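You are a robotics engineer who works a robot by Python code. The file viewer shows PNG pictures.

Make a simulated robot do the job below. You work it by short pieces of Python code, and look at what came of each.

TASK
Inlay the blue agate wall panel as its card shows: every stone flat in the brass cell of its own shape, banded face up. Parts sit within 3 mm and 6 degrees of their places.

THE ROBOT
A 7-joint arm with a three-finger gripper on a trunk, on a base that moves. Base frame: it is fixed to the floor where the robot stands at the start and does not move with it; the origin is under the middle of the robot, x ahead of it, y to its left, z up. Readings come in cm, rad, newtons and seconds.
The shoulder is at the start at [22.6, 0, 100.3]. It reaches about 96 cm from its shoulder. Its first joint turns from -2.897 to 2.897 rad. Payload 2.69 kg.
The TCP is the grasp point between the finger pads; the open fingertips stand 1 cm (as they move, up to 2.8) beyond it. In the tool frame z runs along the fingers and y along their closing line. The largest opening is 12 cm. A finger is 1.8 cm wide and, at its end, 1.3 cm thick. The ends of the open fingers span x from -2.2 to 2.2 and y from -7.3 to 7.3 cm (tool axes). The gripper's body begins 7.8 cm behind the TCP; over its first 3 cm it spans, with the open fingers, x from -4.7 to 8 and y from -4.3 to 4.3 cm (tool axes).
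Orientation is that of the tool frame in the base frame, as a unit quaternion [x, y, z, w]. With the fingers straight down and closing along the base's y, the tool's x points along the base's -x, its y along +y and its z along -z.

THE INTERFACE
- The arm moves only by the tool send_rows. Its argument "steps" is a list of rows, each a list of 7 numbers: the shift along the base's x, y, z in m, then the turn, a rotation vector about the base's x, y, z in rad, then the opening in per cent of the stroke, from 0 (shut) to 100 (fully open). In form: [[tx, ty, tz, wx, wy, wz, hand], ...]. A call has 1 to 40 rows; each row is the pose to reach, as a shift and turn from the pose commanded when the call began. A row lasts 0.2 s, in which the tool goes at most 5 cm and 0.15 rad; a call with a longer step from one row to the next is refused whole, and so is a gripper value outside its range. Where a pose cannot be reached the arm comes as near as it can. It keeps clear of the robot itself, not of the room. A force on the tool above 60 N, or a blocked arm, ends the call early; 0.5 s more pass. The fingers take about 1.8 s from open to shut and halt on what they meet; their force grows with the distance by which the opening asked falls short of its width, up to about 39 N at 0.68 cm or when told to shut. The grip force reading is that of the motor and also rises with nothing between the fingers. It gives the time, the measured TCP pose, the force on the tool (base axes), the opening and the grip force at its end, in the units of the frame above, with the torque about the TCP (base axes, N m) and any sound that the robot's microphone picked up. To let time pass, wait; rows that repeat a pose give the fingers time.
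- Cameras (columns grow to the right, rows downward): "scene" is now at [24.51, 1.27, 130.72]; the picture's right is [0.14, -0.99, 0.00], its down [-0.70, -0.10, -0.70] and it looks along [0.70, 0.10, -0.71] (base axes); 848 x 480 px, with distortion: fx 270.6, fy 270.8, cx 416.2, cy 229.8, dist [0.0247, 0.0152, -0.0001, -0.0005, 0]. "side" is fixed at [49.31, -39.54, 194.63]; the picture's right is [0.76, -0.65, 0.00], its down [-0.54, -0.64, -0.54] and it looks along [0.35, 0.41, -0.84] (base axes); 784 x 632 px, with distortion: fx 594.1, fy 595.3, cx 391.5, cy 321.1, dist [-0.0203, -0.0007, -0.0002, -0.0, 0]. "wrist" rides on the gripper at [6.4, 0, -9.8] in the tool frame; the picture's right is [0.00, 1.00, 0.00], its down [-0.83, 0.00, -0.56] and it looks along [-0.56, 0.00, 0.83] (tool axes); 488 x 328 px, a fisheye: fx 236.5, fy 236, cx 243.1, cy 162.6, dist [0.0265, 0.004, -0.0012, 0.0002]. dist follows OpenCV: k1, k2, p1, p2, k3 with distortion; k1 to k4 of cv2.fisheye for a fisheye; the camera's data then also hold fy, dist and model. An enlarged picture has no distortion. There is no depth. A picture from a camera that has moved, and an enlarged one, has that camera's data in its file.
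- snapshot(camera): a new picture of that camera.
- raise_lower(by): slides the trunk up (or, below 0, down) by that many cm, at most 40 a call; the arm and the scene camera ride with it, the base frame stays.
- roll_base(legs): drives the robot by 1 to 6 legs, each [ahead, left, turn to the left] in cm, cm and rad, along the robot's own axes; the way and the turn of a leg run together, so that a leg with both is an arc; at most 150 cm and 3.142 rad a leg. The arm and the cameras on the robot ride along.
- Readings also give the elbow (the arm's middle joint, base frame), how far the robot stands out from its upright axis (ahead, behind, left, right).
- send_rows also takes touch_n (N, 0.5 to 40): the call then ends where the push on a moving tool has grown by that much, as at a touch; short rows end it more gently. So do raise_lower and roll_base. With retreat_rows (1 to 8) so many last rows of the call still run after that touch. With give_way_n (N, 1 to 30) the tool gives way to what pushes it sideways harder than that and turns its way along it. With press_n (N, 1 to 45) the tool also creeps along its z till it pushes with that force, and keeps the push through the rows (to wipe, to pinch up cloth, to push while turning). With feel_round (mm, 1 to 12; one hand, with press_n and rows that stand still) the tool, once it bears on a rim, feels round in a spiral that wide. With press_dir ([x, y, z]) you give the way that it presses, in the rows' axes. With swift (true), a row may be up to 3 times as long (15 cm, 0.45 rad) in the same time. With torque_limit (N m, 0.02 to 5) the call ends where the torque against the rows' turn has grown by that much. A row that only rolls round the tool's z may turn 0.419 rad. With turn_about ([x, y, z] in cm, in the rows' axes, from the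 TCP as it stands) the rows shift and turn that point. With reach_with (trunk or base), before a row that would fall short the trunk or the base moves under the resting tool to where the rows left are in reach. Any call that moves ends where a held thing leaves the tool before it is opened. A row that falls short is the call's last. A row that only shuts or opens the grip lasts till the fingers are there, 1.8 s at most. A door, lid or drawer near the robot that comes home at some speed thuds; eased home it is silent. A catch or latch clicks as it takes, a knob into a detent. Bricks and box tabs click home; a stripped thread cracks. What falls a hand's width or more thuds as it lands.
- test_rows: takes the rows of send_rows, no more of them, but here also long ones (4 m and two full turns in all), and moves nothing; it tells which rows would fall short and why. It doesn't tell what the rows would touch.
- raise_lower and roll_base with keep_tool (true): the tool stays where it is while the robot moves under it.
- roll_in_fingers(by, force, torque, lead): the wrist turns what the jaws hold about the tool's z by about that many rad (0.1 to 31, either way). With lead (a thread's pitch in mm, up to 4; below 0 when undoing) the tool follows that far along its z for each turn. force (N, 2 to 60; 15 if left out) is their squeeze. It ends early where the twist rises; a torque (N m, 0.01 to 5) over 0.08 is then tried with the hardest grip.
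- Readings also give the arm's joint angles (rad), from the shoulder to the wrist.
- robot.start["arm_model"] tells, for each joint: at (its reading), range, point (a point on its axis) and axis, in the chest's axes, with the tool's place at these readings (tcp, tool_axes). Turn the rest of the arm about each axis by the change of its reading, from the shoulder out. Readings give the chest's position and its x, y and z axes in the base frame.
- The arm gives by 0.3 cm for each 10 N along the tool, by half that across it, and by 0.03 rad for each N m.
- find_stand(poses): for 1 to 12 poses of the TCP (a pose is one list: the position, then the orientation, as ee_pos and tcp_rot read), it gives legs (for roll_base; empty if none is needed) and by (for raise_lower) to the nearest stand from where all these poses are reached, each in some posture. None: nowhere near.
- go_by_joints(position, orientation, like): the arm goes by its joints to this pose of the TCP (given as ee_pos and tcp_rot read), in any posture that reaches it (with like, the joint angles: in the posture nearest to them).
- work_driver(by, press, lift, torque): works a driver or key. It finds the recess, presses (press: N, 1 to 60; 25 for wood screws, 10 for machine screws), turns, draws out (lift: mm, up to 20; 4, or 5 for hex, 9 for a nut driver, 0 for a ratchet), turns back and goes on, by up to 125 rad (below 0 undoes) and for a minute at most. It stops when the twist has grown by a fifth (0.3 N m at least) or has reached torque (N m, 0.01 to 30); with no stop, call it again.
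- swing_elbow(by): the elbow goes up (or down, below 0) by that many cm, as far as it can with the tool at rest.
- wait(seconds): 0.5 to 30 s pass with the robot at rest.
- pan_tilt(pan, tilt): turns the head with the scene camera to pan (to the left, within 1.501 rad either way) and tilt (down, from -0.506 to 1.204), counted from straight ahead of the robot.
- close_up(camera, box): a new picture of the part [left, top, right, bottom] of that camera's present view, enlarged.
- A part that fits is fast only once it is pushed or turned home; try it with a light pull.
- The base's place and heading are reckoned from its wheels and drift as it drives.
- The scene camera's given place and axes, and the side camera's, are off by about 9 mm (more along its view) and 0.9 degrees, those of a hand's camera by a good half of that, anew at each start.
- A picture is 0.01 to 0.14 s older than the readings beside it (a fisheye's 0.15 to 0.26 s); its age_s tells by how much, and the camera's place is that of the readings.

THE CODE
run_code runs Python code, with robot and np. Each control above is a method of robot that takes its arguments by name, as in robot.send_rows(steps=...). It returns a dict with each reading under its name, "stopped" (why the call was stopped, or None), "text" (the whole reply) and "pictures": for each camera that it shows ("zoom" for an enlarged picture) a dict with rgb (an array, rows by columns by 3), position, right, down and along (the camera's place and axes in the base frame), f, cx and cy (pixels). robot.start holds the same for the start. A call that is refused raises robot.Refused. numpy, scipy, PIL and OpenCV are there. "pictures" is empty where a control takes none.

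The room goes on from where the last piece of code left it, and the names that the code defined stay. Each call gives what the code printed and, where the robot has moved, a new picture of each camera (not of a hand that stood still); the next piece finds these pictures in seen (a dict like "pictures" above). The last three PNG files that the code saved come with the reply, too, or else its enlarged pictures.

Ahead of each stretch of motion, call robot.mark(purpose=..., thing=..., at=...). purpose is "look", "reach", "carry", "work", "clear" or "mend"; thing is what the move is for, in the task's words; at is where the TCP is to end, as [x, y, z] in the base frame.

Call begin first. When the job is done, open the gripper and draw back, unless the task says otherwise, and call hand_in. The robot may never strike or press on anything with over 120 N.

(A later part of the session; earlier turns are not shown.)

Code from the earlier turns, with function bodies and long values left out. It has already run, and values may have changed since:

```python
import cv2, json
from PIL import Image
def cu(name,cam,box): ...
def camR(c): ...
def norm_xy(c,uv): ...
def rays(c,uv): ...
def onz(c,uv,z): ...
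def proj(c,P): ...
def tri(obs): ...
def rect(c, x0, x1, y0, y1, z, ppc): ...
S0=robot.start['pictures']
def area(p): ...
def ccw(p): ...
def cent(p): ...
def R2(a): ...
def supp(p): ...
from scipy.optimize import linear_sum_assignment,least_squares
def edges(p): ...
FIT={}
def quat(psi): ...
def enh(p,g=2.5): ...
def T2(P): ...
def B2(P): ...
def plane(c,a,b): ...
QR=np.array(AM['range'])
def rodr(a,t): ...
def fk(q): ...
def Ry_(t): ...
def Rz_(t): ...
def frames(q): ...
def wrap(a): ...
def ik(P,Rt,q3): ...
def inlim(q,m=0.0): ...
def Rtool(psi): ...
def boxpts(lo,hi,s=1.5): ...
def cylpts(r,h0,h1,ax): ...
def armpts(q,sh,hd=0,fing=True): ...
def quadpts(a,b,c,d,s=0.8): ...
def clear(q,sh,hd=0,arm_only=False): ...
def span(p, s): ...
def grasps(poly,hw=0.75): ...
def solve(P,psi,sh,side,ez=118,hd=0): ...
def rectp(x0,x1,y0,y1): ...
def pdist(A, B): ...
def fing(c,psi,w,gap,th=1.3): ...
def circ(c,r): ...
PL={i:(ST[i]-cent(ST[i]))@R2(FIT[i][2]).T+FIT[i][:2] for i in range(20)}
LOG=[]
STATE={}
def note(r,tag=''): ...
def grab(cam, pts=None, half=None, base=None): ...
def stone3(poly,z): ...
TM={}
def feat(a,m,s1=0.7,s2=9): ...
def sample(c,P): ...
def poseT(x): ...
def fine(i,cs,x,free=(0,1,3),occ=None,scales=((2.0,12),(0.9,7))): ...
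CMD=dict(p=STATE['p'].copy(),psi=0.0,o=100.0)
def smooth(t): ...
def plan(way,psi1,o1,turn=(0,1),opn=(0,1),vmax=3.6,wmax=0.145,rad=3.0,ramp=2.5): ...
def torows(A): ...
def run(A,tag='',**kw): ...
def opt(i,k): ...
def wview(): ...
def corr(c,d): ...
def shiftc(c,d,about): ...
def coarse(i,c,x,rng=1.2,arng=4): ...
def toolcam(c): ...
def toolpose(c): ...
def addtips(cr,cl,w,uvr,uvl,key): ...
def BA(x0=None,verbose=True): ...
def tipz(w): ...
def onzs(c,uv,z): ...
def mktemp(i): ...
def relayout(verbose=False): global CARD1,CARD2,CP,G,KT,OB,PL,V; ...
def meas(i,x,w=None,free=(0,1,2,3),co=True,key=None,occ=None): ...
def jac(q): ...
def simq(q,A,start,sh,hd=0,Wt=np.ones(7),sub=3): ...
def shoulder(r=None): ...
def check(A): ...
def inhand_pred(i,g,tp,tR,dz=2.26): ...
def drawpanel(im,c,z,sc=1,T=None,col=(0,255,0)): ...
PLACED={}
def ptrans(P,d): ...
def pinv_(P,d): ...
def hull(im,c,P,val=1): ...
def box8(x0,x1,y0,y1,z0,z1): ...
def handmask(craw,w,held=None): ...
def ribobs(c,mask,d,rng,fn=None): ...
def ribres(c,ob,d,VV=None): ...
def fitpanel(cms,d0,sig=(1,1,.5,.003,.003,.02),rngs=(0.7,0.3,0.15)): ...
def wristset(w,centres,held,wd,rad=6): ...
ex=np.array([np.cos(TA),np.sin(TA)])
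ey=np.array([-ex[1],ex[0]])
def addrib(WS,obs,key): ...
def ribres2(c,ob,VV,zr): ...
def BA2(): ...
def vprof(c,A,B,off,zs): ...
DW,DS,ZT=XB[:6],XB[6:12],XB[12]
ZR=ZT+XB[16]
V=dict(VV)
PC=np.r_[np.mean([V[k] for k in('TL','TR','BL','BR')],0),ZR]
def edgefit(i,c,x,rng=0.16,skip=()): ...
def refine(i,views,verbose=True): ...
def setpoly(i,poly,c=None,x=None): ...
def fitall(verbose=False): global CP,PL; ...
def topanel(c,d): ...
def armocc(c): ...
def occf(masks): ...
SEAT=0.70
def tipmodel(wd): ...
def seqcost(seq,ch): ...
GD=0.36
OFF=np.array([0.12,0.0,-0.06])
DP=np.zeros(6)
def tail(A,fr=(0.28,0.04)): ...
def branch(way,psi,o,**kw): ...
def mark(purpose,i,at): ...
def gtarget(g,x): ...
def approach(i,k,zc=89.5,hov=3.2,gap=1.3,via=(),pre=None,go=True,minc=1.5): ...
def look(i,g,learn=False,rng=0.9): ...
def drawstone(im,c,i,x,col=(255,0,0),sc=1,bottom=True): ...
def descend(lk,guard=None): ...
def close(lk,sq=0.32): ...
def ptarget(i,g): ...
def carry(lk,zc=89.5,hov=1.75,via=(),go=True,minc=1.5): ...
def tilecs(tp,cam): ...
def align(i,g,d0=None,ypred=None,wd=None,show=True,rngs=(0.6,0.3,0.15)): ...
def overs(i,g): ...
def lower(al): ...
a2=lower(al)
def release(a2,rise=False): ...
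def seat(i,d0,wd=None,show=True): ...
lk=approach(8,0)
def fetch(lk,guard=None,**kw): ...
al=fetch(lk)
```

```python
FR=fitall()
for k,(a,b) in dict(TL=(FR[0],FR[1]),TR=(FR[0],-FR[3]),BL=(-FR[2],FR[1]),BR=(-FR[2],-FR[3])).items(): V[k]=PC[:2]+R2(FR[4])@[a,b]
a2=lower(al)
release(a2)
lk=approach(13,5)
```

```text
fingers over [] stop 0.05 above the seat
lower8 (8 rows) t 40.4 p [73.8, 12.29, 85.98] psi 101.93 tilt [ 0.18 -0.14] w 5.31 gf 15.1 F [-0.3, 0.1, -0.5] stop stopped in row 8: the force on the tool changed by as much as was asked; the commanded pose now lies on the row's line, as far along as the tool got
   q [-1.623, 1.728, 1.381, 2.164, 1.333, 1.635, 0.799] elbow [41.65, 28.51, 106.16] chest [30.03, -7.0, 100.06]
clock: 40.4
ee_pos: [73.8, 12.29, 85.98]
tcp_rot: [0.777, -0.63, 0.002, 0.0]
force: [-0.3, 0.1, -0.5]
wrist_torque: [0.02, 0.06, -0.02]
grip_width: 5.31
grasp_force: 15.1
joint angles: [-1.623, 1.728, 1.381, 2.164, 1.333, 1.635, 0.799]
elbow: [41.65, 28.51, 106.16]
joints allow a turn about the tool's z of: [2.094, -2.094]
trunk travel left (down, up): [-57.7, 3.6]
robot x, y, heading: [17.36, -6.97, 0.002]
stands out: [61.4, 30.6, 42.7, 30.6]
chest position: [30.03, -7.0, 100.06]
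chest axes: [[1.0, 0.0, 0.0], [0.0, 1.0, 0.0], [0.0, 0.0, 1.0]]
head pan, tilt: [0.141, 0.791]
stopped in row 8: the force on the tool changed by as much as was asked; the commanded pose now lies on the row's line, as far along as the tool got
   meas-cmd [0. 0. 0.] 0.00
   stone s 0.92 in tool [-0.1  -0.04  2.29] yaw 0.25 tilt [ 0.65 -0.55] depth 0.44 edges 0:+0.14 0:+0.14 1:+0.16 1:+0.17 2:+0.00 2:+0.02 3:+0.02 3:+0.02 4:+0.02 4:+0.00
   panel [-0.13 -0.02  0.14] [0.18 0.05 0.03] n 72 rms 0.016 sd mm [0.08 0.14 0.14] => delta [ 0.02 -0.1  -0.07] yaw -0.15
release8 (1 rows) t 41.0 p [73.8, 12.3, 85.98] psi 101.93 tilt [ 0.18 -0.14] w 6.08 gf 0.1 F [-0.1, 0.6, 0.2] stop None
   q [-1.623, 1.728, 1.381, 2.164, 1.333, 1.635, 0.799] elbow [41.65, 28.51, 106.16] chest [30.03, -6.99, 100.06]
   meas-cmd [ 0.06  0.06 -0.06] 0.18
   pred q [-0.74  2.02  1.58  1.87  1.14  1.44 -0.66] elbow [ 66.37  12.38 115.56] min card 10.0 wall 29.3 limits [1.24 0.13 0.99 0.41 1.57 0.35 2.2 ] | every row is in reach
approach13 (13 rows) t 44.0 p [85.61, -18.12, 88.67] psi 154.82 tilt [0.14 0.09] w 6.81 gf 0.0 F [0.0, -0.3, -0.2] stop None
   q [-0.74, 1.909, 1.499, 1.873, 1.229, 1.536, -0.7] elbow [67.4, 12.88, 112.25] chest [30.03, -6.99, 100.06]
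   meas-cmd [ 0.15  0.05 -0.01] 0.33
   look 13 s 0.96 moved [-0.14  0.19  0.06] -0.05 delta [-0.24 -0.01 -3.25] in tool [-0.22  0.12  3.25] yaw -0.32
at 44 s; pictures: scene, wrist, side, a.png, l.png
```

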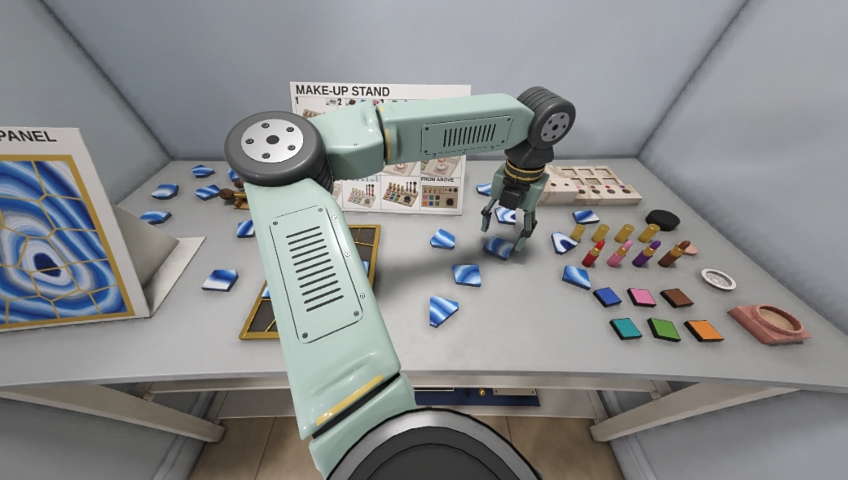

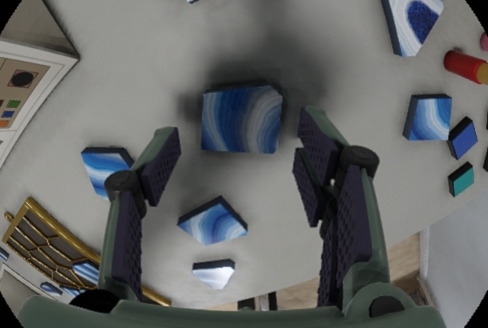

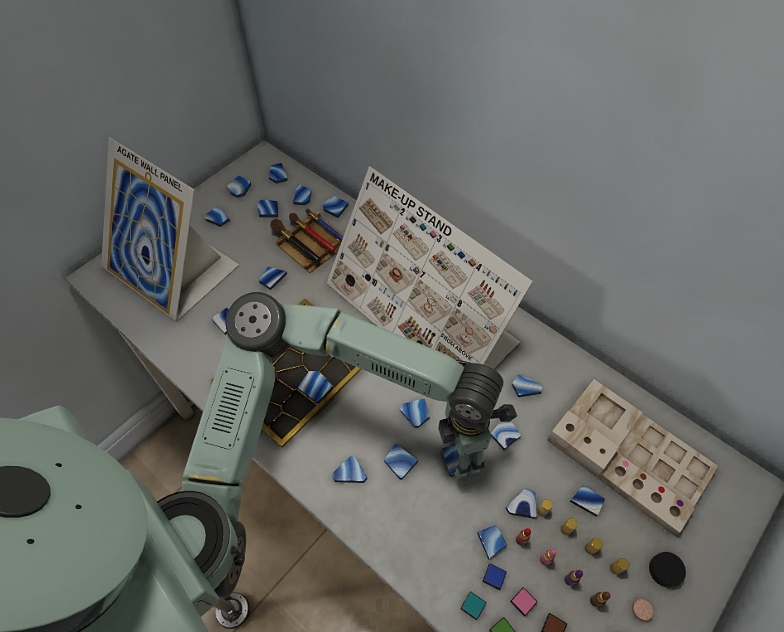

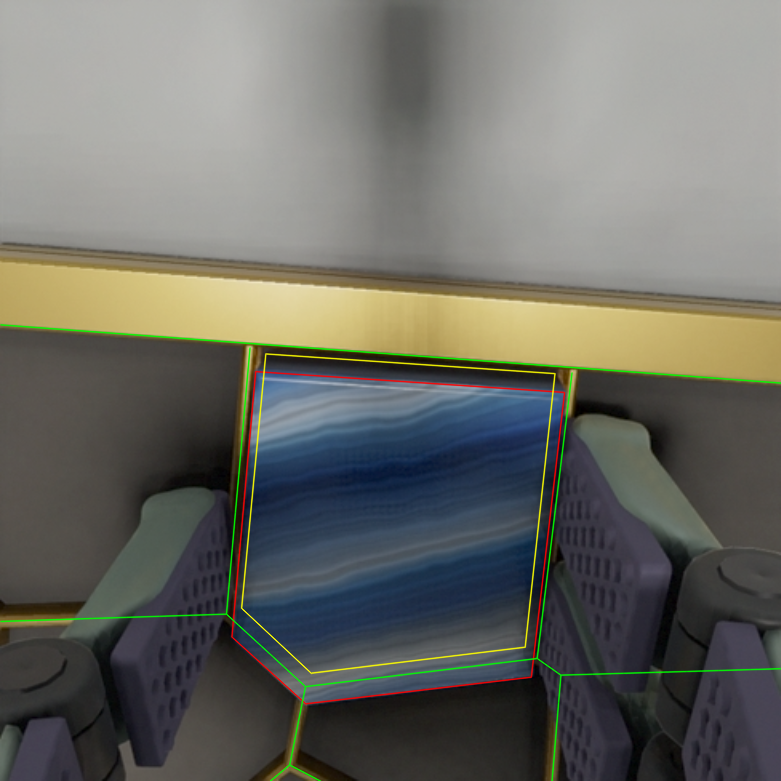

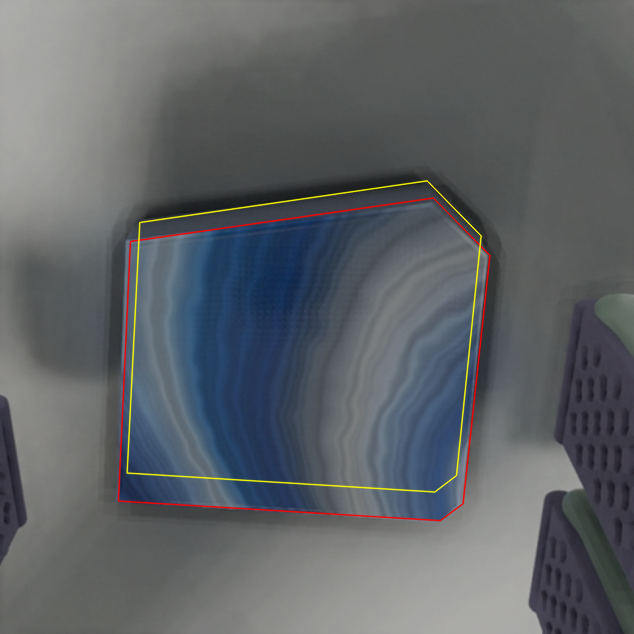

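```python
SURV={}
def armmask(c):
    m=armocc(c);sh,hd=shoulder()
    for p_ in armpts(np.array(STATE['r']['joint angles']),sh,hd)[:5]: hull(m,c,p_)
    return cv2.dilate(m,np.ones((15,15),np.uint8))
def survey(ids=None,save=None,frame=lambda c:c):
    base=corr(S0['side'],DS);out=[]
    for i in (ids if ids is not None else list(PLACED)):
        x0=PLACED[i];c=corr(grab('side',stone3(x0[:2]+circ(0,7),ZR),base=base),DS);m=armmask(frame(c));oc=occf([(c,m)])
        R,t=poseT(x0);fr=oc(c,TM[i]['Pl']@R.T+t)[TM[i]['d']>0].mean()
        if fr>0.25: continue
        x,s=fine(i,c,x0,occ=oc);out.append('%d:(%+.2f %+.2f %+.1f s%.2f)'%(i,*(x[:2]-FIT[i][:2]),np.degrees(wrap(x[3]-FIT[i][2])),s))
        if s>0.75: PLACED[i]=x;SURV[i]=x
    print('   survey',' '.join(out))
def landmarks(w,d,wd,held,tp,nmax=4):
    out=[];cw=corr(w,DW);m0=handmask(w,wd,held);oc0=occf([(cw,m0)])
    cand=[]
    for j,x in SURV.items():
        if held is not None and j==held[0]: continue
        x0=np.r_[ptrans(x[None,:3],d)[0],x[3]+d[5],d[3],d[4]];R,t=poseT(x0);P=(TM[j]['Pl']@R.T+t)[::4,::4];ins=TM[j]['d'][::4,::4]>0
        uv=proj(cw,P[ins]);vis=(~oc0(cw,P)[ins])&(uv[:,0]>15)&(uv[:,0]<473)&(uv[:,1]>3)&(uv[:,1]<285)
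        dist=np.linalg.norm(x0[:2]-(tp[:2]+cw['position'][:2])/2)
        if vis.mean()>0.55 and dist<15: cand.append((dist-5*vis.mean(),j,x0))
    for _,j,x0 in sorted(cand,key=lambda a:a[0])[:nmax]:
        R,t=poseT(x0);q=grab('wrist',stone3(TM[j]['poly']*1.35,0)@R.T+t,base=cw);c=corr(q,DW);m=cv2.dilate(handmask(q,wd,held),np.ones((21,21),np.uint8))
        x,s=fine(j,c,x0,free=(0,1,2,3),occ=occf([(c,m)]))
        if s>0.7:
            R,t=poseT(x);Rm,tm=poseT(SURV[j]);pl=stone3(TM[j]['poly'][np.linspace(0,len(TM[j]['poly'])-1,4).round().astype(int)]*0.7,0)
            out.append((j,c,proj(c,pl@R.T+t),pl@Rm.T+tm,s))
    return out
def lmres(lm,d):
    r=[]
    for j,c,uv,P,s in lm:
        P=ptrans(P,d);r.append(((proj(c,P)-uv)/c['f']*((P-c['position'])@c['along'])[:,None]).ravel())
    return np.concatenate(r) if r else np.zeros(0)
def panelpose(w,tp,held,wd,d0,rngs):
    WS=wristset(w,tilecs(tp,corr(w,DW)['position']),held,wd,rad=5.5);d0=np.array(d0,float);sig=np.array((.5,.5,.25,.004,.004,.01))
    lm=landmarks(w,d0,wd,held,tp) if len(SURV)>=4 else []
    d=d0.copy()
    if len(lm)>=2: d=least_squares(lambda d:np.r_[lmres(lm,d)/0.03,(d-d0)/sig],d,loss='soft_l1').x;rngs=(0.25,0.15)
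    for rng in rngs:
        obs=[(c,ribobs(c,m,d,rng)) for c,m,q in WS];obs=[(c,o) for c,o in obs if o]
        rr=lambda d:np.concatenate([ribres(c,ob,d) for c,ob in obs]) if obs else np.zeros(0)
        o=least_squares(lambda d:np.r_[rr(d)/0.03,lmres(lm,d)/0.025,(d-d0)/sig],d,loss='cauchy',f_scale=2.5 if rng>0.2 else 1.5,x_scale=[1,1,1,.1,.1,.1]);d=o.x
    e=np.r_[rr(d),lmres(lm,d)];sd=np.sqrt(np.diag(np.linalg.inv(o.jac.T@o.jac)))
    if lm: print('   landmarks',[l[0] for l in lm],'rms %.3f'%np.sqrt(np.mean(lmres(lm,d)**2)),'ribs',len(rr(d)))
    return d,obs,e,sd,WS
def align(i,g,d0=None,ypred=None,wd=None,show=True,rngs=(0.6,0.3,0.15)):
    w=wview();tp,tR=toolpose(w);wd=wd or STATE['r']['grip_width']
    y,s,p=meas(i,inhand_pred(i,g,tp,tR,tipz(wd)-GD) if ypred is None else ypred,w);pc=corr(p,DW)
    y6,s6=fine(i,pc,np.r_[y,0,0],free=(0,1,2,3,4,5),scales=((0.9,7),))
    ed=edgefit(i,pc,y)
    d,obs,e,sd,WS=panelpose(w,tp,(i,y),wd,DP if d0 is None else d0,rngs)
    Ps=pinv_(y[None,:3],d)[0];Pt=pinv_(tp[None],d)[0];da=wrap(FIT[i][2]-(y[3]-d[5]))
    dl=np.r_[FIT[i][:2]-(Pt[:2]+R2(da)@(Ps[:2]-Pt[:2])),ZR+SEAT-Ps[2]]
    inh=tR.T@(np.r_[y[:2]+R2(y[3])@g['off'],y[2]]-tp);tilt=np.degrees(y6[4:6]-d[3:5])
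    print('   stone s %.2f in tool'%s,inh,'yaw %.2f'%np.degrees(wrap(y[3]+g['psi']-np.arctan2(-tR[0,1],tR[1,1]))),'tilt',tilt,'depth %.2f'%(tipz(wd)-inh[2]),'edges',' '.join('%+.2f'%o_ for k,u_,o_,q in ed))
    print('   panel',d[:3],np.degrees(d[3:]),'n',len(e),'rms %.3f'%e.std(),'sd mm',sd[:3]*10,'=> delta',dl,'yaw %.2f'%np.degrees(da))
    if show:
        c,m,q=WS[0];im=cv2.resize((255*(q['rgb']/255.)**0.7).astype(np.uint8),None,fx=1.6,fy=1.6);drawstone(im,c,i,y,sc=1.6);drawpanel(im,c,ZR,1.6,lambda P:ptrans(P,d));Image.fromarray(im).save('a.png')
    return dict(i=i,g=g,dl=dl,da=da,d=d,y=y,s=s,inh=inh,WS=WS,obs=obs,n=len(e),rms=e.std(),sd=sd,p=p,tp=tp,tR=tR,depth=tipz(wd)-inh[2],tilt=tilt)
def seat(i,d0,wd=None,show=True):
    w=wview();tp,tR=toolpose(w);wd=wd or STATE['r']['grip_width']
    x0=np.r_[ptrans(np.array([[*FIT[i][:2],ZR+SEAT]]),d0)[0],FIT[i][2]+d0[5],d0[3],d0[4]]
    y,s,p=meas(i,x0[:4],w);pc=corr(p,DW);y6,s6=fine(i,pc,np.r_[y,d0[3:5]],free=(0,1,2,3,4,5),scales=((0.9,7),))
    d,obs,e,sd,WS=panelpose(w,tp,(i,y),wd,d0,(0.6,0.3,0.15))
    Ps=pinv_(y[None,:3],d)[0];x=np.r_[Ps,y[3]-d[5]]
    print('   seat %d: s %.2f offset'%(i,s),Ps-[*FIT[i][:2],ZR+SEAT],'yaw %.2f tilt'%np.degrees(wrap(x[3]-FIT[i][2])),np.degrees(y6[4:6]-d[3:5]),'n',len(e),'%.3f'%e.std(),'panel',d[:3],np.degrees(d[5]).round(2))
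    if show:
        c,m,q=WS[0];im=cv2.resize((255*(q['rgb']/255.)**0.7).astype(np.uint8),None,fx=1.6,fy=1.6);Image.fromarray(im).save('b.png')
    return dict(x=x,d=d,s=s,tilt=np.degrees(y6[4:6]-d[3:5]),off=Ps-[*FIT[i][:2],ZR+SEAT],WS=WS,obs=obs,w=w)
def run(A,tag='',**kw):
    A=np.atleast_2d(A);assert len(A)<=40,len(A)
    r=note(robot.send_rows(steps=[[float(x) for x in row] for row in torows(A)],**kw),tag+' (%d rows)'%len(A))
    if r['stopped'] is None: CMD.update(p=A[-1,:3].copy(),psi=A[-1,3],o=A[-1,4])
    else: CMD.update(p=STATE['p']-OFF,psi=A[-1,3]+wrap(STATE['psi']-A[-1,3]),o=A[-1,4])
    extra=[l for l in r['text'].split('\n') if any(k in l.lower() for k in('sound','heard','short','left the','slip','thud','click'))]
    if extra: print('   !!',extra)
    LOG[-1]['cmd']=dict(CMD);LOG[-1]['A']=A;LOG[-1]['text']=r['text']
    return r
GD=0.34
al=fetch(lk)
survey()
```

```text
down13 (5 rows) t 45.2 p [85.25, -18.14, 85.48] psi 154.23 tilt [ 0.22 -0.05] w 6.81 gf 0.1 F [0.3, 0.2, 0.0] stop None
   q [-0.738, 1.873, 1.552, 1.908, 1.281, 1.491, -0.712] elbow [67.87, 13.57, 110.82] chest [30.03, -6.99, 100.06]
   look 13 s 0.95 moved [ 0.01 -0.11 -0.25] 0.11 delta [ 0.05  0.02 -0.  ] in tool [ 0.03 -0.04  0.  ] yaw 0.24
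   edges 0:-0.04 1:-0.05 1:+0.00 2:+0.06 2:+0.00 3:+0.01 3:+0.03 4:-0.03 5:-0.02 5:-0.02 max change 0.04
   gaps 13 [0.21 0.18 0.19 0.21 0.2  0.2  0.2  0.19 0.22 0.2  0.2  0.2 ]
close13 (w 5.54) (1 rows) t 46.3 p [85.25, -18.14, 85.48] psi 154.23 tilt [0.25 0.06] w 5.56 gf 15.1 F [-0.7, 0.6, 0.0] stop None
   q [-0.738, 1.874, 1.552, 1.908, 1.281, 1.491, -0.712] elbow [67.87, 13.57, 110.82] chest [30.03, -6.99, 100.06]
   pred q [-1.64  1.43  1.15  2.31  1.38  1.97  2.21] elbow [40.7  29.03 96.62] min card 9.3 wall 29.6 limits [1.22 0.25 1.02 0.26 1.48 0.02 0.79] | every row is in reach
carry13 (23 rows) t 51.2 p [68.72, 11.37, 87.79] psi 15.18 tilt [-0.3  -0.39] w 5.56 gf 15.0 F [0.3, 0.1, -1.1] stop None
   q [-1.737, 1.707, 1.276, 2.292, 1.264, 1.7, 2.281] elbow [37.59, 28.7, 105.73] chest [29.93, -6.97, 99.85]
   stone s 0.87 in tool [-0.01  0.01  2.34] yaw 0.59 tilt [-0.37  0.12] depth 0.36 edges +0.16 -0.02 +0.02 +0.03 +0.01 -0.01 +0.00 +0.02 -0.02 +0.00
   panel [-0.07 -0.09  0.07] [ 0.05 -0.    0.11] n 89 rms 0.009 sd mm [0.08 0.09 0.14] => delta [-0.14 -0.16 -1.81] yaw -0.88
   survey
at 51 s; pictures: scene, wrist, side, l.png, a.png
```

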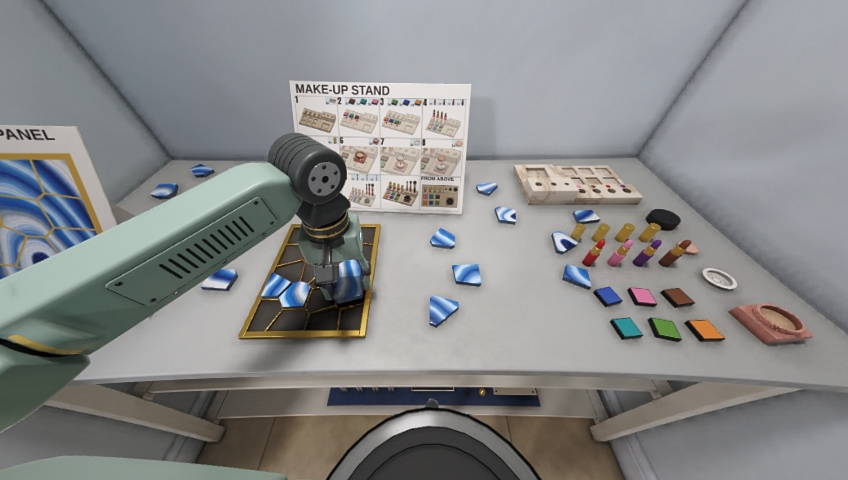

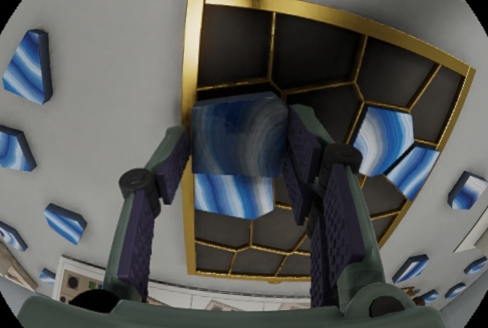

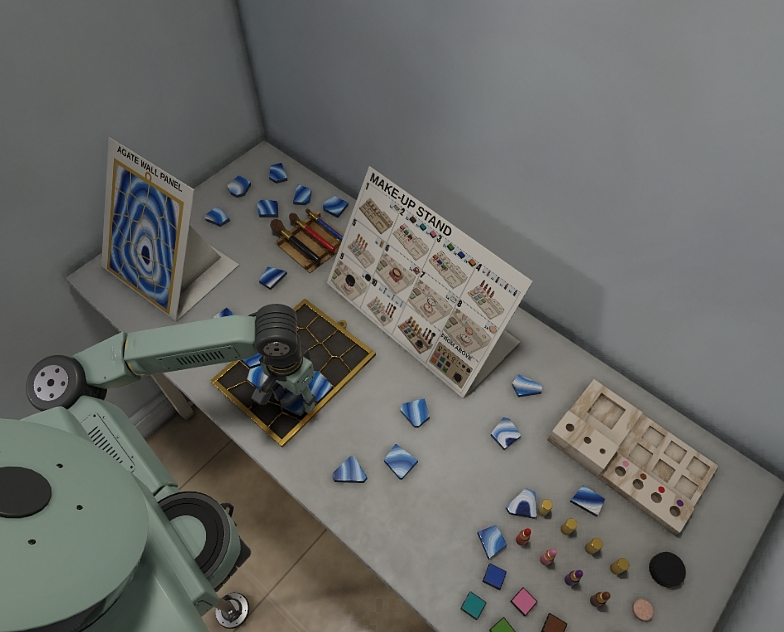

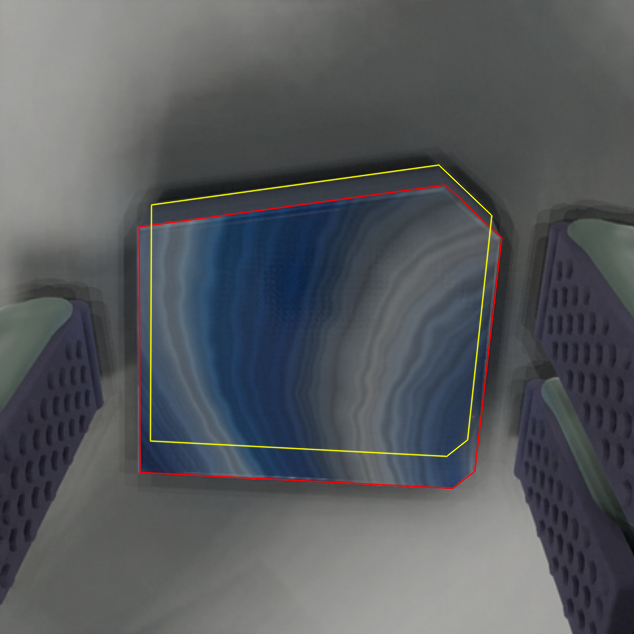

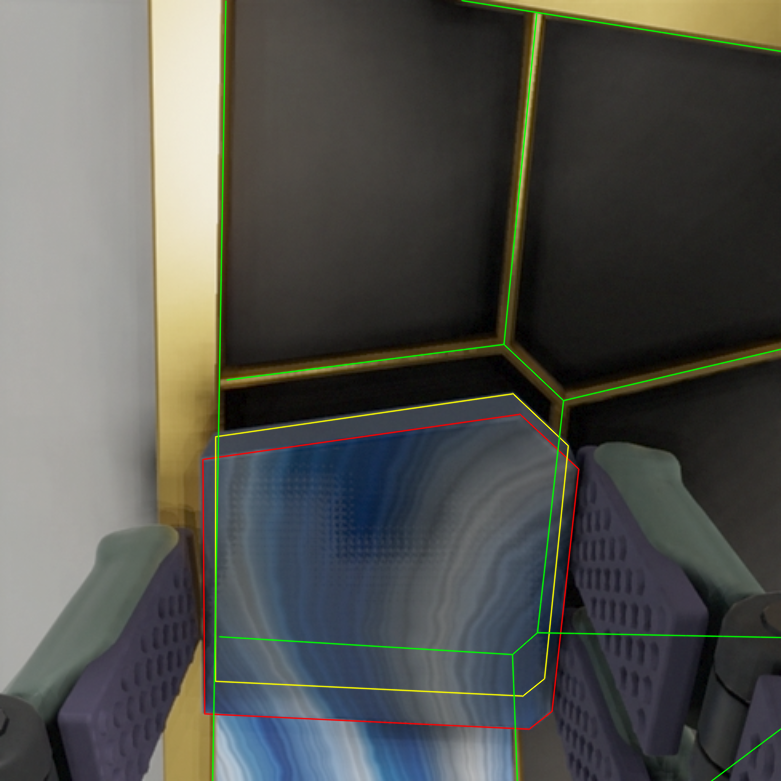

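```python
a2=lower(al)
release(a2)
lk=approach(9,3)
survey()
```

```text
fingers over [] stop 0.05 above the seat
lower13 (7 rows) t 52.9 p [68.46, 11.17, 86.35] psi 14.14 tilt [ 0.14 -0.21] w 5.56 gf 14.7 F [0.9, 1.2, -0.7] stop stopped in row 6: the force on the tool changed by as much as was asked; the commanded pose now lies on the row's line, as far along as the tool got
   q [-1.749, 1.684, 1.318, 2.323, 1.312, 1.67, 2.29] elbow [37.17, 28.62, 105.27] chest [30.01, -7.1, 100.29]
   stone s 0.88 in tool [0.   0.01 2.32] yaw 0.47 tilt [-0.23 -0.37] depth 0.38 edges +0.14 +0.17 +0.01 +0.03 +0.00 +0.02 +0.03 +0.03 -0.03 +0.04
   panel [-0.11 -0.1   0.07] [0.14 0.03 0.1 ] n 70 rms 0.010 sd mm [0.1  0.11 0.14] => delta [ 0.02  0.02 -0.31] yaw 0.18
Traceback (most recent call last):
  File "code54", line 2, in <module>
    release(a2)
    ~~~~~~~^^^^
  File "code50", line 3, in release
    i,g=a2['i'],a2['g'];assert np.abs(a2['dl'][:2]).max()<0.13 and abs(a2['da'])<0.025 and -a2['dl'][2]<a2['up']+0.2,a2['dl']
                               ^^^^^^^^^^^^^^^^^^^^^^^^^^^^^^^^^^^^^^^^^^^^^^^^^^^^^^^^^^^^^^^^^^^^^^^^^^^^^^^^^^^^^
AssertionError: [ 0.02  0.02 -0.31]
at 53 s; pictures: scene, wrist, side, a.png
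```

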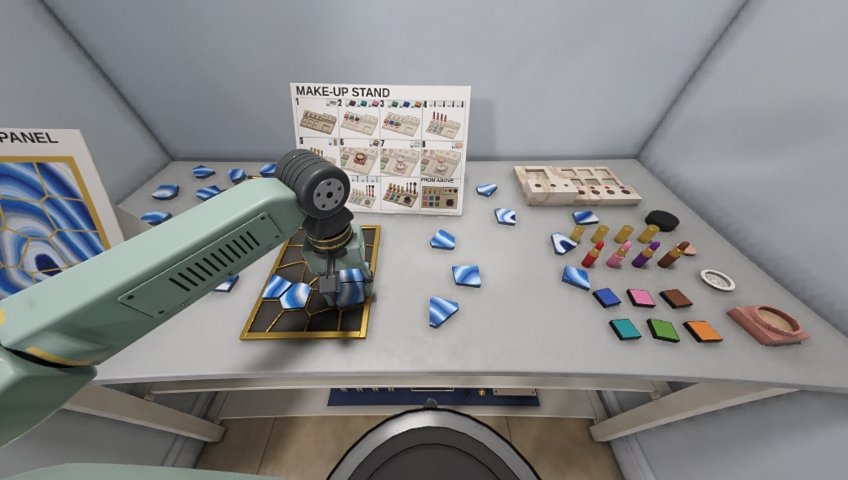

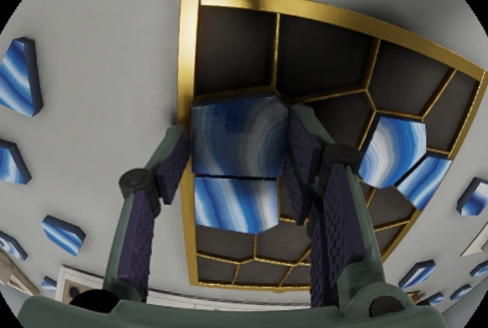

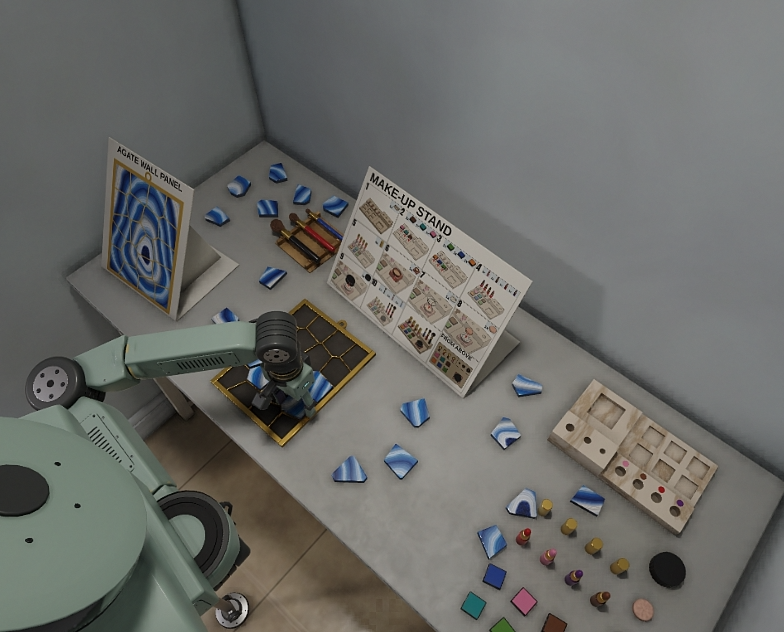

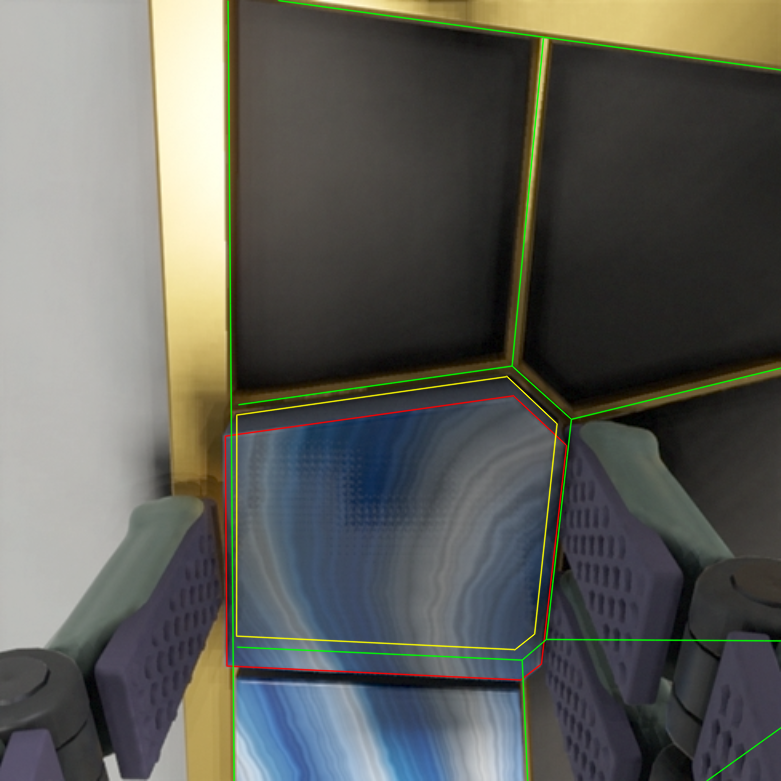

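```python
a2['up']=0.3
se=release(a2,rise=True)
```

```text
release13 (5 rows) t 54.4 p [68.39, 11.2, 87.77] psi 14.25 tilt [-0.2  -0.26] w 6.3 gf 0.1 F [-0.4, -0.4, 0.2] stop None
   q [-1.744, 1.703, 1.281, 2.307, 1.269, 1.693, 2.292] elbow [37.36, 28.41, 105.88] chest [30.0, -7.1, 100.29]
   seat 13: s 0.95 offset [-0.03 -0.02  0.05] yaw 0.16 tilt [-0.24  0.  ] n 72 0.010 panel [-0.22 -0.14  0.21] 0.14
at 54 s; pictures: scene, wrist, side, b.png
```

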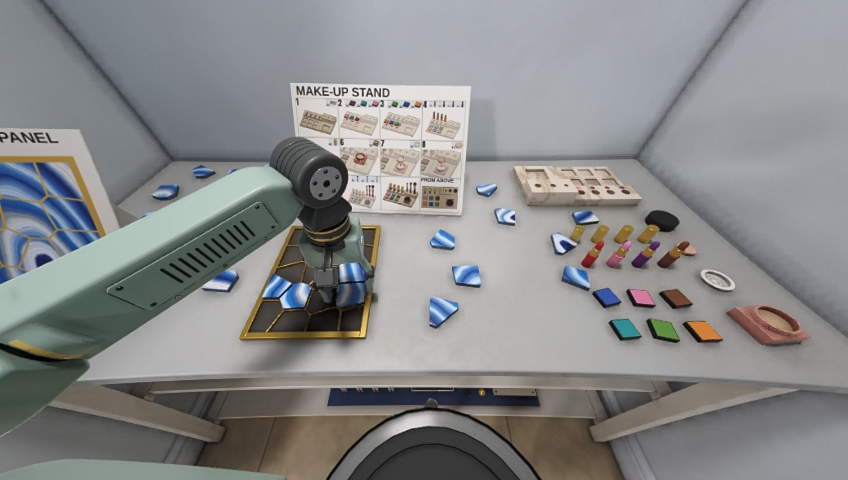

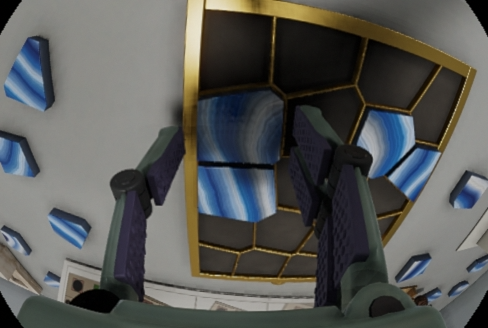

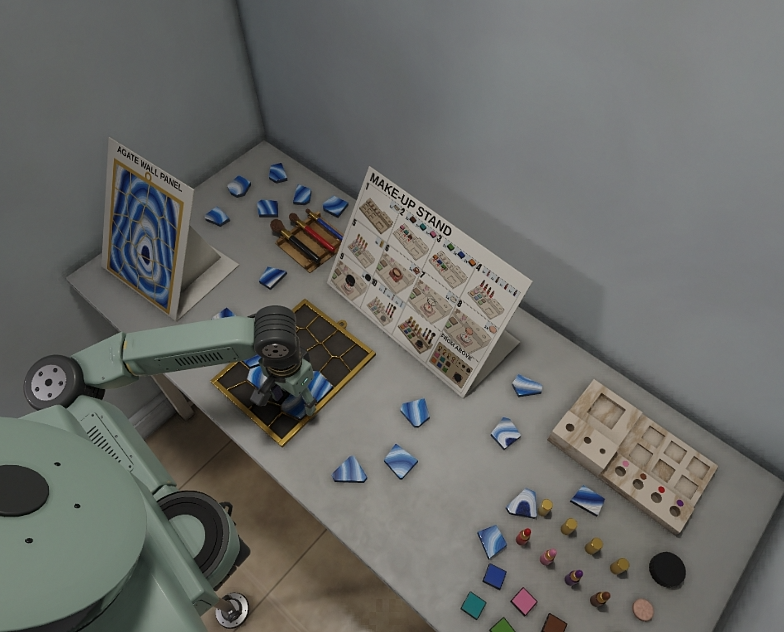

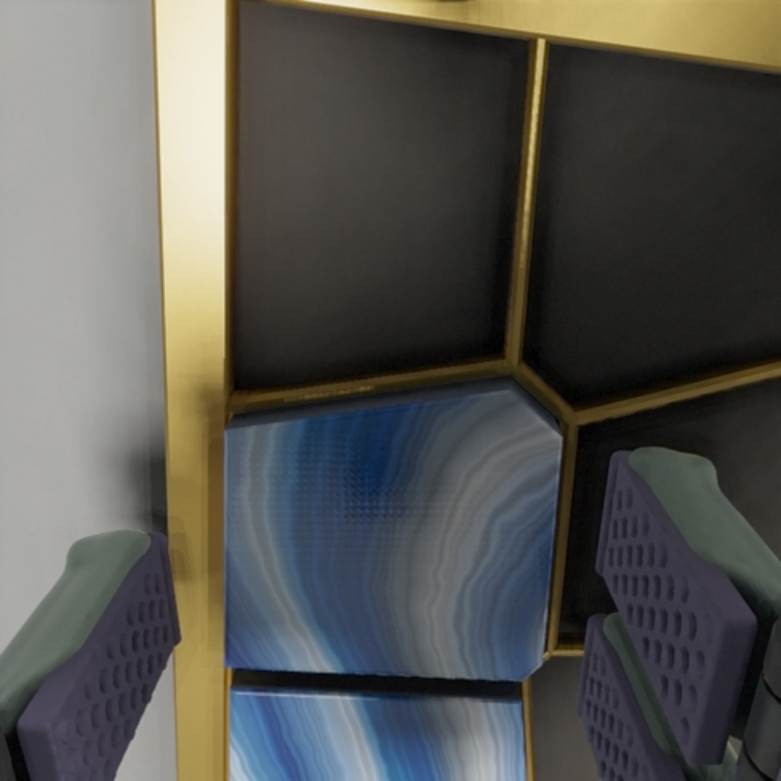

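```python
lk=approach(9,3)
survey()
```

```text
pred q [-1.01  1.76  1.39  1.91  1.33  1.68  2.67] elbow [ 61.66  20.95 107.6 ] min card 6.8 wall 29.3 limits [1.14 0.4  1.18 0.27 1.53 0.3  0.33] | every row is in reach
approach9 (11 rows) t 56.6 p [85.66, -5.74, 88.64] psi -26.49 tilt [-0.03 -0.11] w 6.82 gf 0.1 F [0.2, -0.6, -0.2] stop None
   q [-1.009, 1.747, 1.381, 1.911, 1.335, 1.686, 2.669] elbow [61.73, 21.09, 107.27] chest [30.0, -7.11, 100.29]
   look 9 s 0.91 moved [-0.08 -0.16 -0.26] 0.06 delta [-0.08 -0.23 -3.54] in tool [-0.03 -0.23  3.54] yaw -0.05
   survey 19:(-0.06 -0.06 +0.5 s0.99) 10:(+0.07 +0.03 -0.3 s0.92) 8:(-0.02 +0.10 +0.1 s0.93) 13:(-0.02 -0.02 +0.1 s0.93)
at 57 s; pictures: scene, wrist, side, l.png
```

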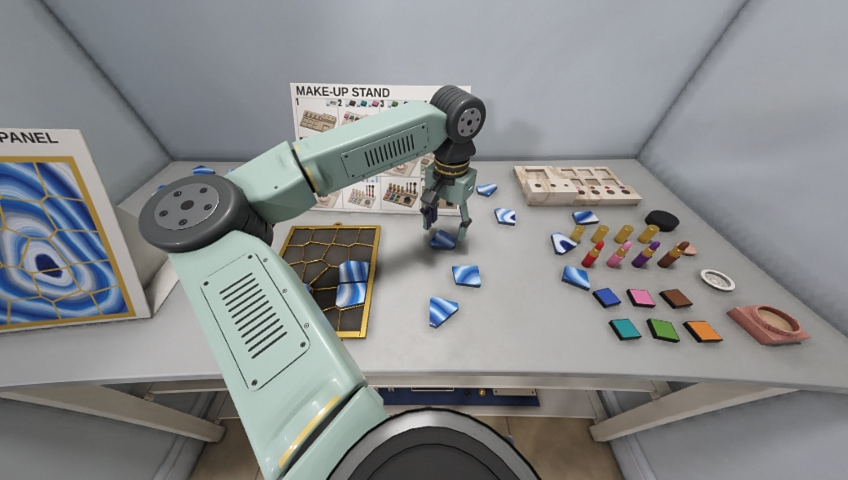

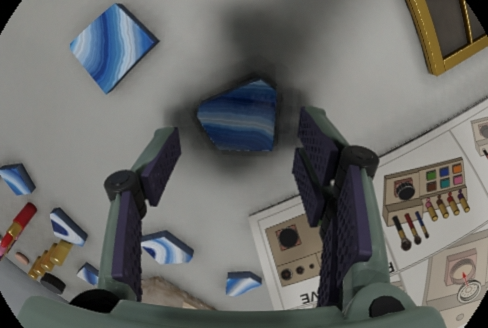

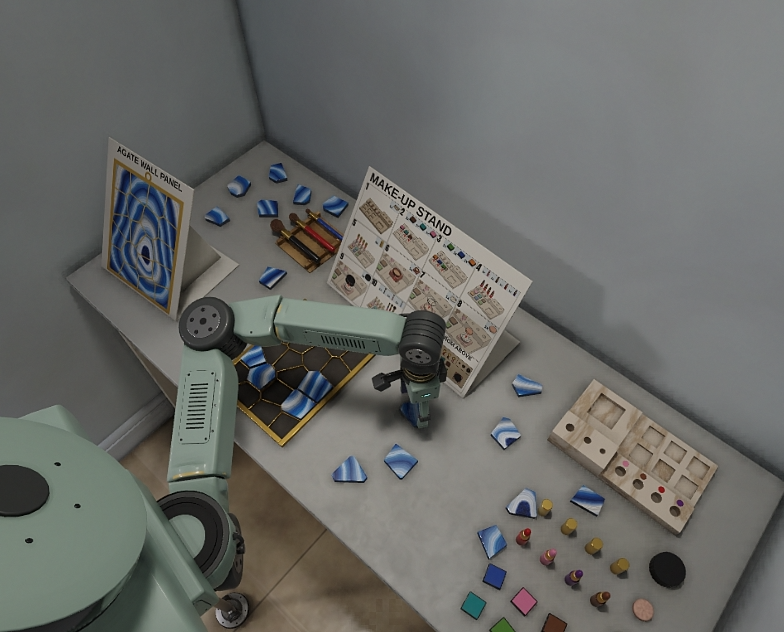

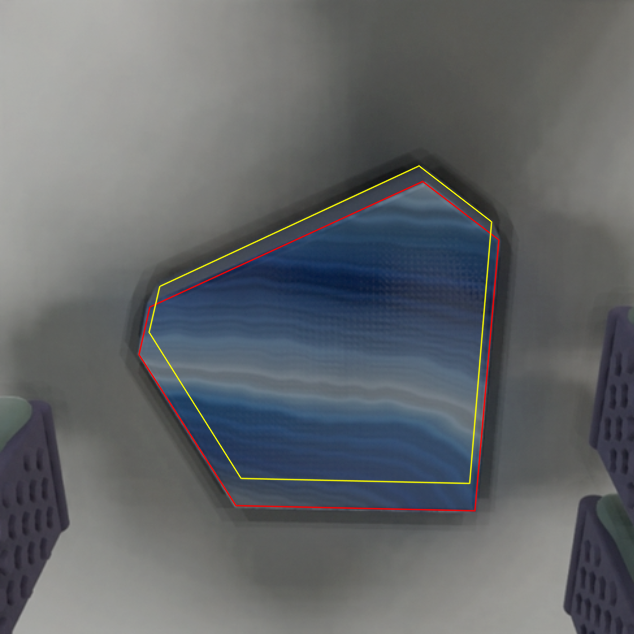

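```python
def check(A):
    sh,hd=shoulder();Q=simq(STATE['r']['joint angles'],A,np.r_[CMD['p'],CMD['psi']],sh,hd)
    cl=np.array([clear(q,sh,hd) for q in Q]);lim=np.minimum(Q-QR[:,0],QR[:,1]-Q).min(0)
    t=robot.test_rows(steps=[[float(x) for x in a] for a in torows(A[:40])])['text']
    print('   pred q',Q[-1],'elbow',Rz_(hd)@frames(Q[-1])[1]+sh,'min card %.1f wall %.1f'%tuple(cl.min(0)),'limits',lim,'|',t)
    return cl.min(0)*(1 if t.startswith('every row is in reach') else 0)
def carry(lk,zc=89.5,hov=1.75,via=(),go=True,minc=1.5,turn=(2.2,-1.2)):
    i,g=lk['i'],lk['g'];tg,psi=ptarget(i,g)
    way=[[*CMD['p'][:2],zc],*via,[*tg[:2],max(min(zc,91),tg[2]+hov+1.5)],tg+[0,0,hov]]
    A=tail(branch(way,psi,CMD['o'],turn=turn,rad=2,wmax=0.149,ramp=1.5));A=np.vstack([[*(CMD['p']+[0,0,0.2]),CMD['psi'],CMD['o']],A])
    cl=check(A)
    if not go or cl[0]<minc: print('NOT RUN',len(A));return A
    mark('carry',i,tg)
    if len(A)>40:
        k=min(40,len(A)-3);r=run(A[:k],'carry%d'%i);assert r['stopped'] is None;A=A[k:]
    r=run(A,'carry%d'%i);assert r['stopped'] is None and r['grasp_force']>5
    return align(i,g)
al=fetch(lk)
```

```text
down9 (5 rows) t 57.7 p [85.57, -5.81, 85.11] psi -26.49 tilt [-0.03 -0.11] w 6.82 gf 0.1 F [-0.4, -0.2, -0.5] stop None
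   q [-1.011, 1.703, 1.442, 1.943, 1.396, 1.641, 2.655] elbow [61.85, 21.27, 105.49] chest [30.0, -7.1, 100.29]
   look 9 s 0.86 moved [-0.13  0.21 -0.09] -0.01 delta [-0.04  0.09  0.1 ] in tool [ 0.08  0.06 -0.1 ] yaw -0.07
   edges 0:+0.03 1:+0.02 1:+0.03 2:+0.06 2:+0.02 3:+0.03 3:+0.04 4:+0.02 5:-0.02 5:+0.17 max change 0.04
   gaps 9 [0.2  0.17 0.18 0.16 0.19 0.2  0.2  0.15 0.16 0.18 0.17 0.21]
close9 (w 5.50) (2 rows) t 59.1 p [85.6, -5.74, 85.23] psi -26.46 tilt [ 0.06 -0.25] w 5.47 gf 11.5 F [0.6, 0.9, 0.1] stop None
   q [-1.014, 1.705, 1.438, 1.944, 1.395, 1.641, 2.656] elbow [61.74, 21.14, 105.41] chest [30.0, -7.1, 100.29]
   pred q [-1.6   2.14  1.74  1.82  1.04  1.3  -1.62] elbow [ 42.56  23.57 119.32] min card 5.6 wall 29.0 limits [1.26 0.   0.83 0.61 1.47 0.32 0.34] | every row is in reach
carry9 (40 rows) t 67.6 p [77.9, 23.46, 87.91] psi -92.11 tilt [-0.08  0.08] w 5.47 gf 11.6 F [0.0, 0.9, -1.2] stop None
   q [-1.616, 1.857, 1.503, 1.817, 1.278, 1.564, -1.742] elbow [42.15, 27.5, 110.38] chest [30.01, -6.96, 100.21]
   landmarks [10, 19] rms 0.018 ribs 108
   stone s 0.84 in tool [ 0.   -0.03  2.24] yaw -0.13 tilt [0.08 0.24] depth 0.46 edges +0.03 -0.01 +0.01 +0.01 +0.01 -0.02 +0.01 +0.01 +0.00 +0.07
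   panel [-0.06 -0.05  0.12] [-0.09  0.18  0.09] n 124 rms 0.017 sd mm [0.05 0.08 0.11] => delta [-0.04 -0.14 -1.95] yaw 0.16
at 68 s; pictures: scene, wrist, side, l.png, a.png
```

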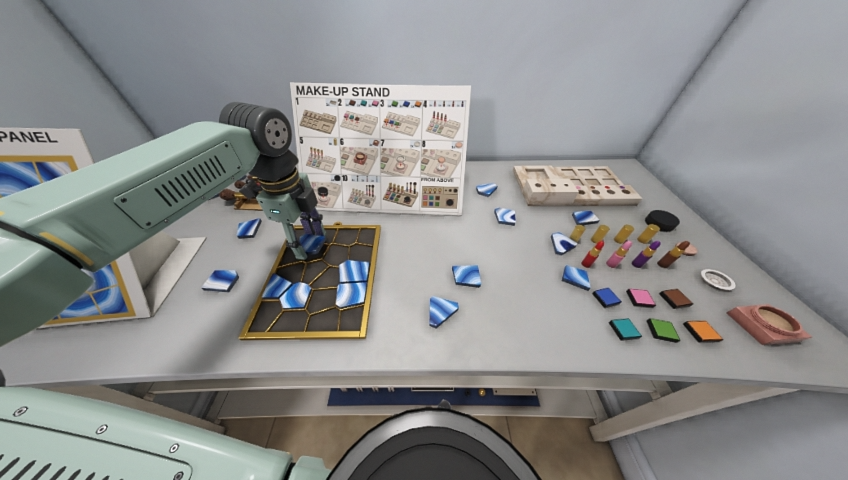

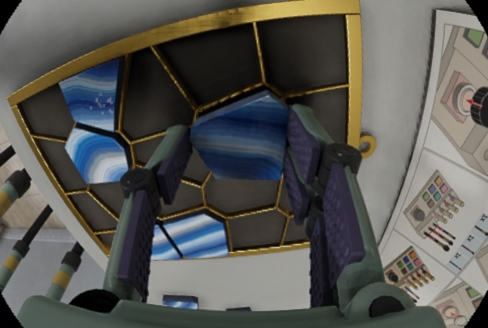

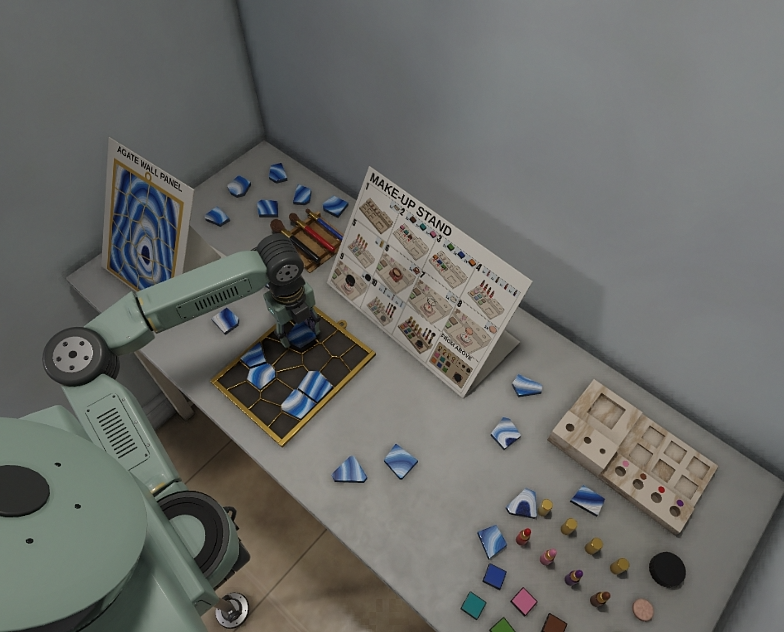

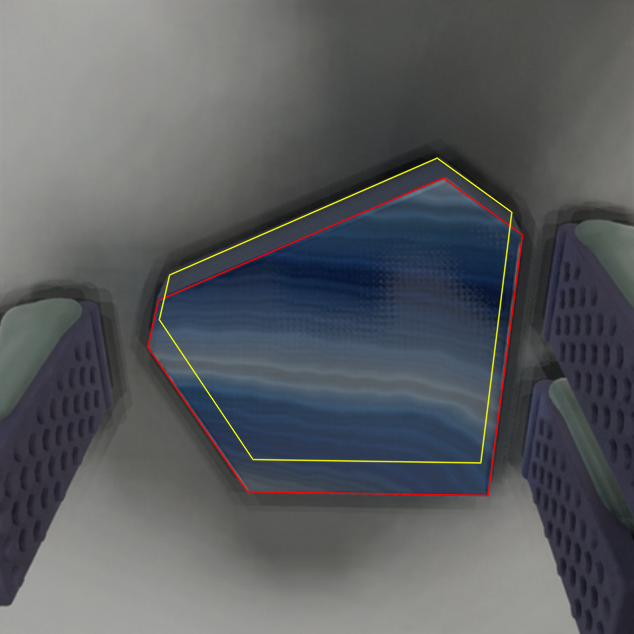

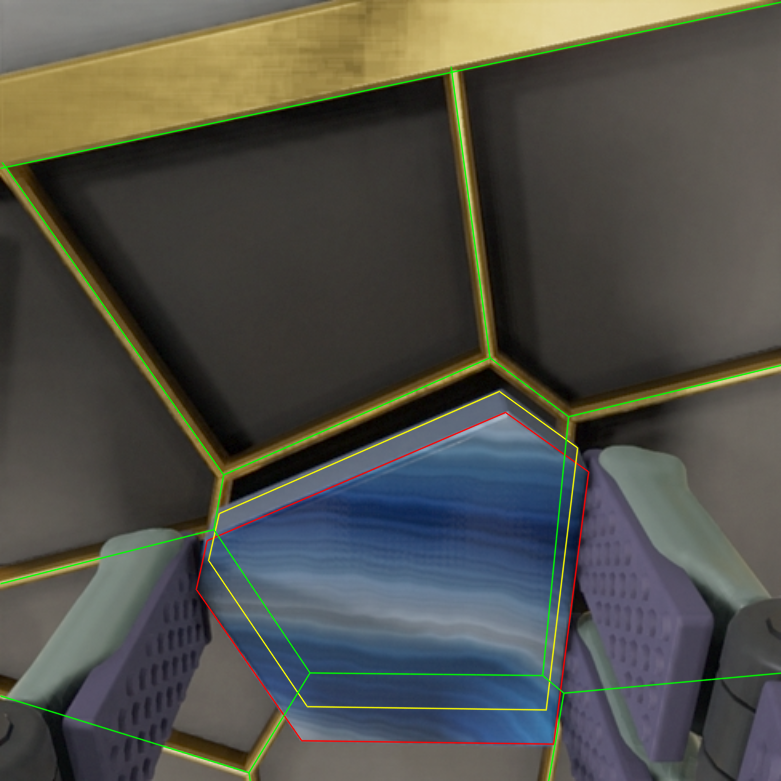

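```python
def place(al):
    a2=lower(al)
    return a2
a2=lower(al)
release(a2)
lk=approach(6,0)
survey()
```

```text
fingers over [] stop 0.05 above the seat
lower9 (7 rows) t 69.2 p [77.87, 23.33, 85.92] psi -91.62 tilt [0.   0.16] w 5.47 gf 11.5 F [0.1, 0.0, 0.9] stop None
   q [-1.616, 1.838, 1.534, 1.838, 1.306, 1.536, -1.761] elbow [42.05, 27.88, 110.01] chest [30.01, -6.96, 100.21]
   landmarks [10, 19] rms 0.016 ribs 83
   stone s 0.85 in tool [ 0.   -0.03  2.24] yaw -0.17 tilt [ 0.13 -0.08] depth 0.47 edges +0.05 -0.02 +0.02 +0.02 +0.02 -0.02 +0.00 +0.02 +0.00 +0.10
   panel [-0.07 -0.01  0.11] [-0.12  0.2   0.1 ] n 99 rms 0.019 sd mm [0.06 0.09 0.11] => delta [-0.03  0.01 -0.05] yaw -0.28
release9 (1 rows) t 70.0 p [77.87, 23.33, 85.92] psi -91.62 tilt [0.   0.16] w 6.33 gf 0.1 F [0.7, 0.1, 0.9] stop None
   q [-1.616, 1.838, 1.534, 1.838, 1.306, 1.536, -1.761] elbow [42.05, 27.88, 110.01] chest [30.01, -6.96, 100.21]
   pred q [-1.37  1.83  1.65  1.05  1.31  1.63 -1.82] elbow [ 50.33  26.57 109.1 ] min card 4.4 wall 25.3 limits [1.25 0.29 0.92 0.74 1.55 0.36 1.12] | every row is in reach
approach6 (10 rows) t 72.3 p [83.26, 41.35, 88.69] psi -56.62 tilt [-0.31 -0.09] w 6.72 gf 0.0 F [0.0, 0.5, -0.5] stop None
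   q [-1.365, 1.834, 1.662, 1.033, 1.299, 1.634, -1.817] elbow [50.33, 26.3, 109.39] chest [30.0, -6.96, 100.21]
   look 6 s 0.88 moved [-0.23 -0.13 -0.1 ] -0.11 delta [-0.19 -0.11 -3.25] in tool [ 0.02 -0.2   3.25] yaw -0.23
   survey 19:(-0.06 -0.06 +0.5 s0.98) 10:(+0.07 +0.03 -0.3 s0.90) 8:(-0.02 +0.10 +0.1 s0.91) 13:(-0.03 -0.02 +0.1 s0.91) 9:(+0.07 +0.06 +0.4 s0.83)
at 72 s; pictures: scene, wrist, side, a.png, l.png
```

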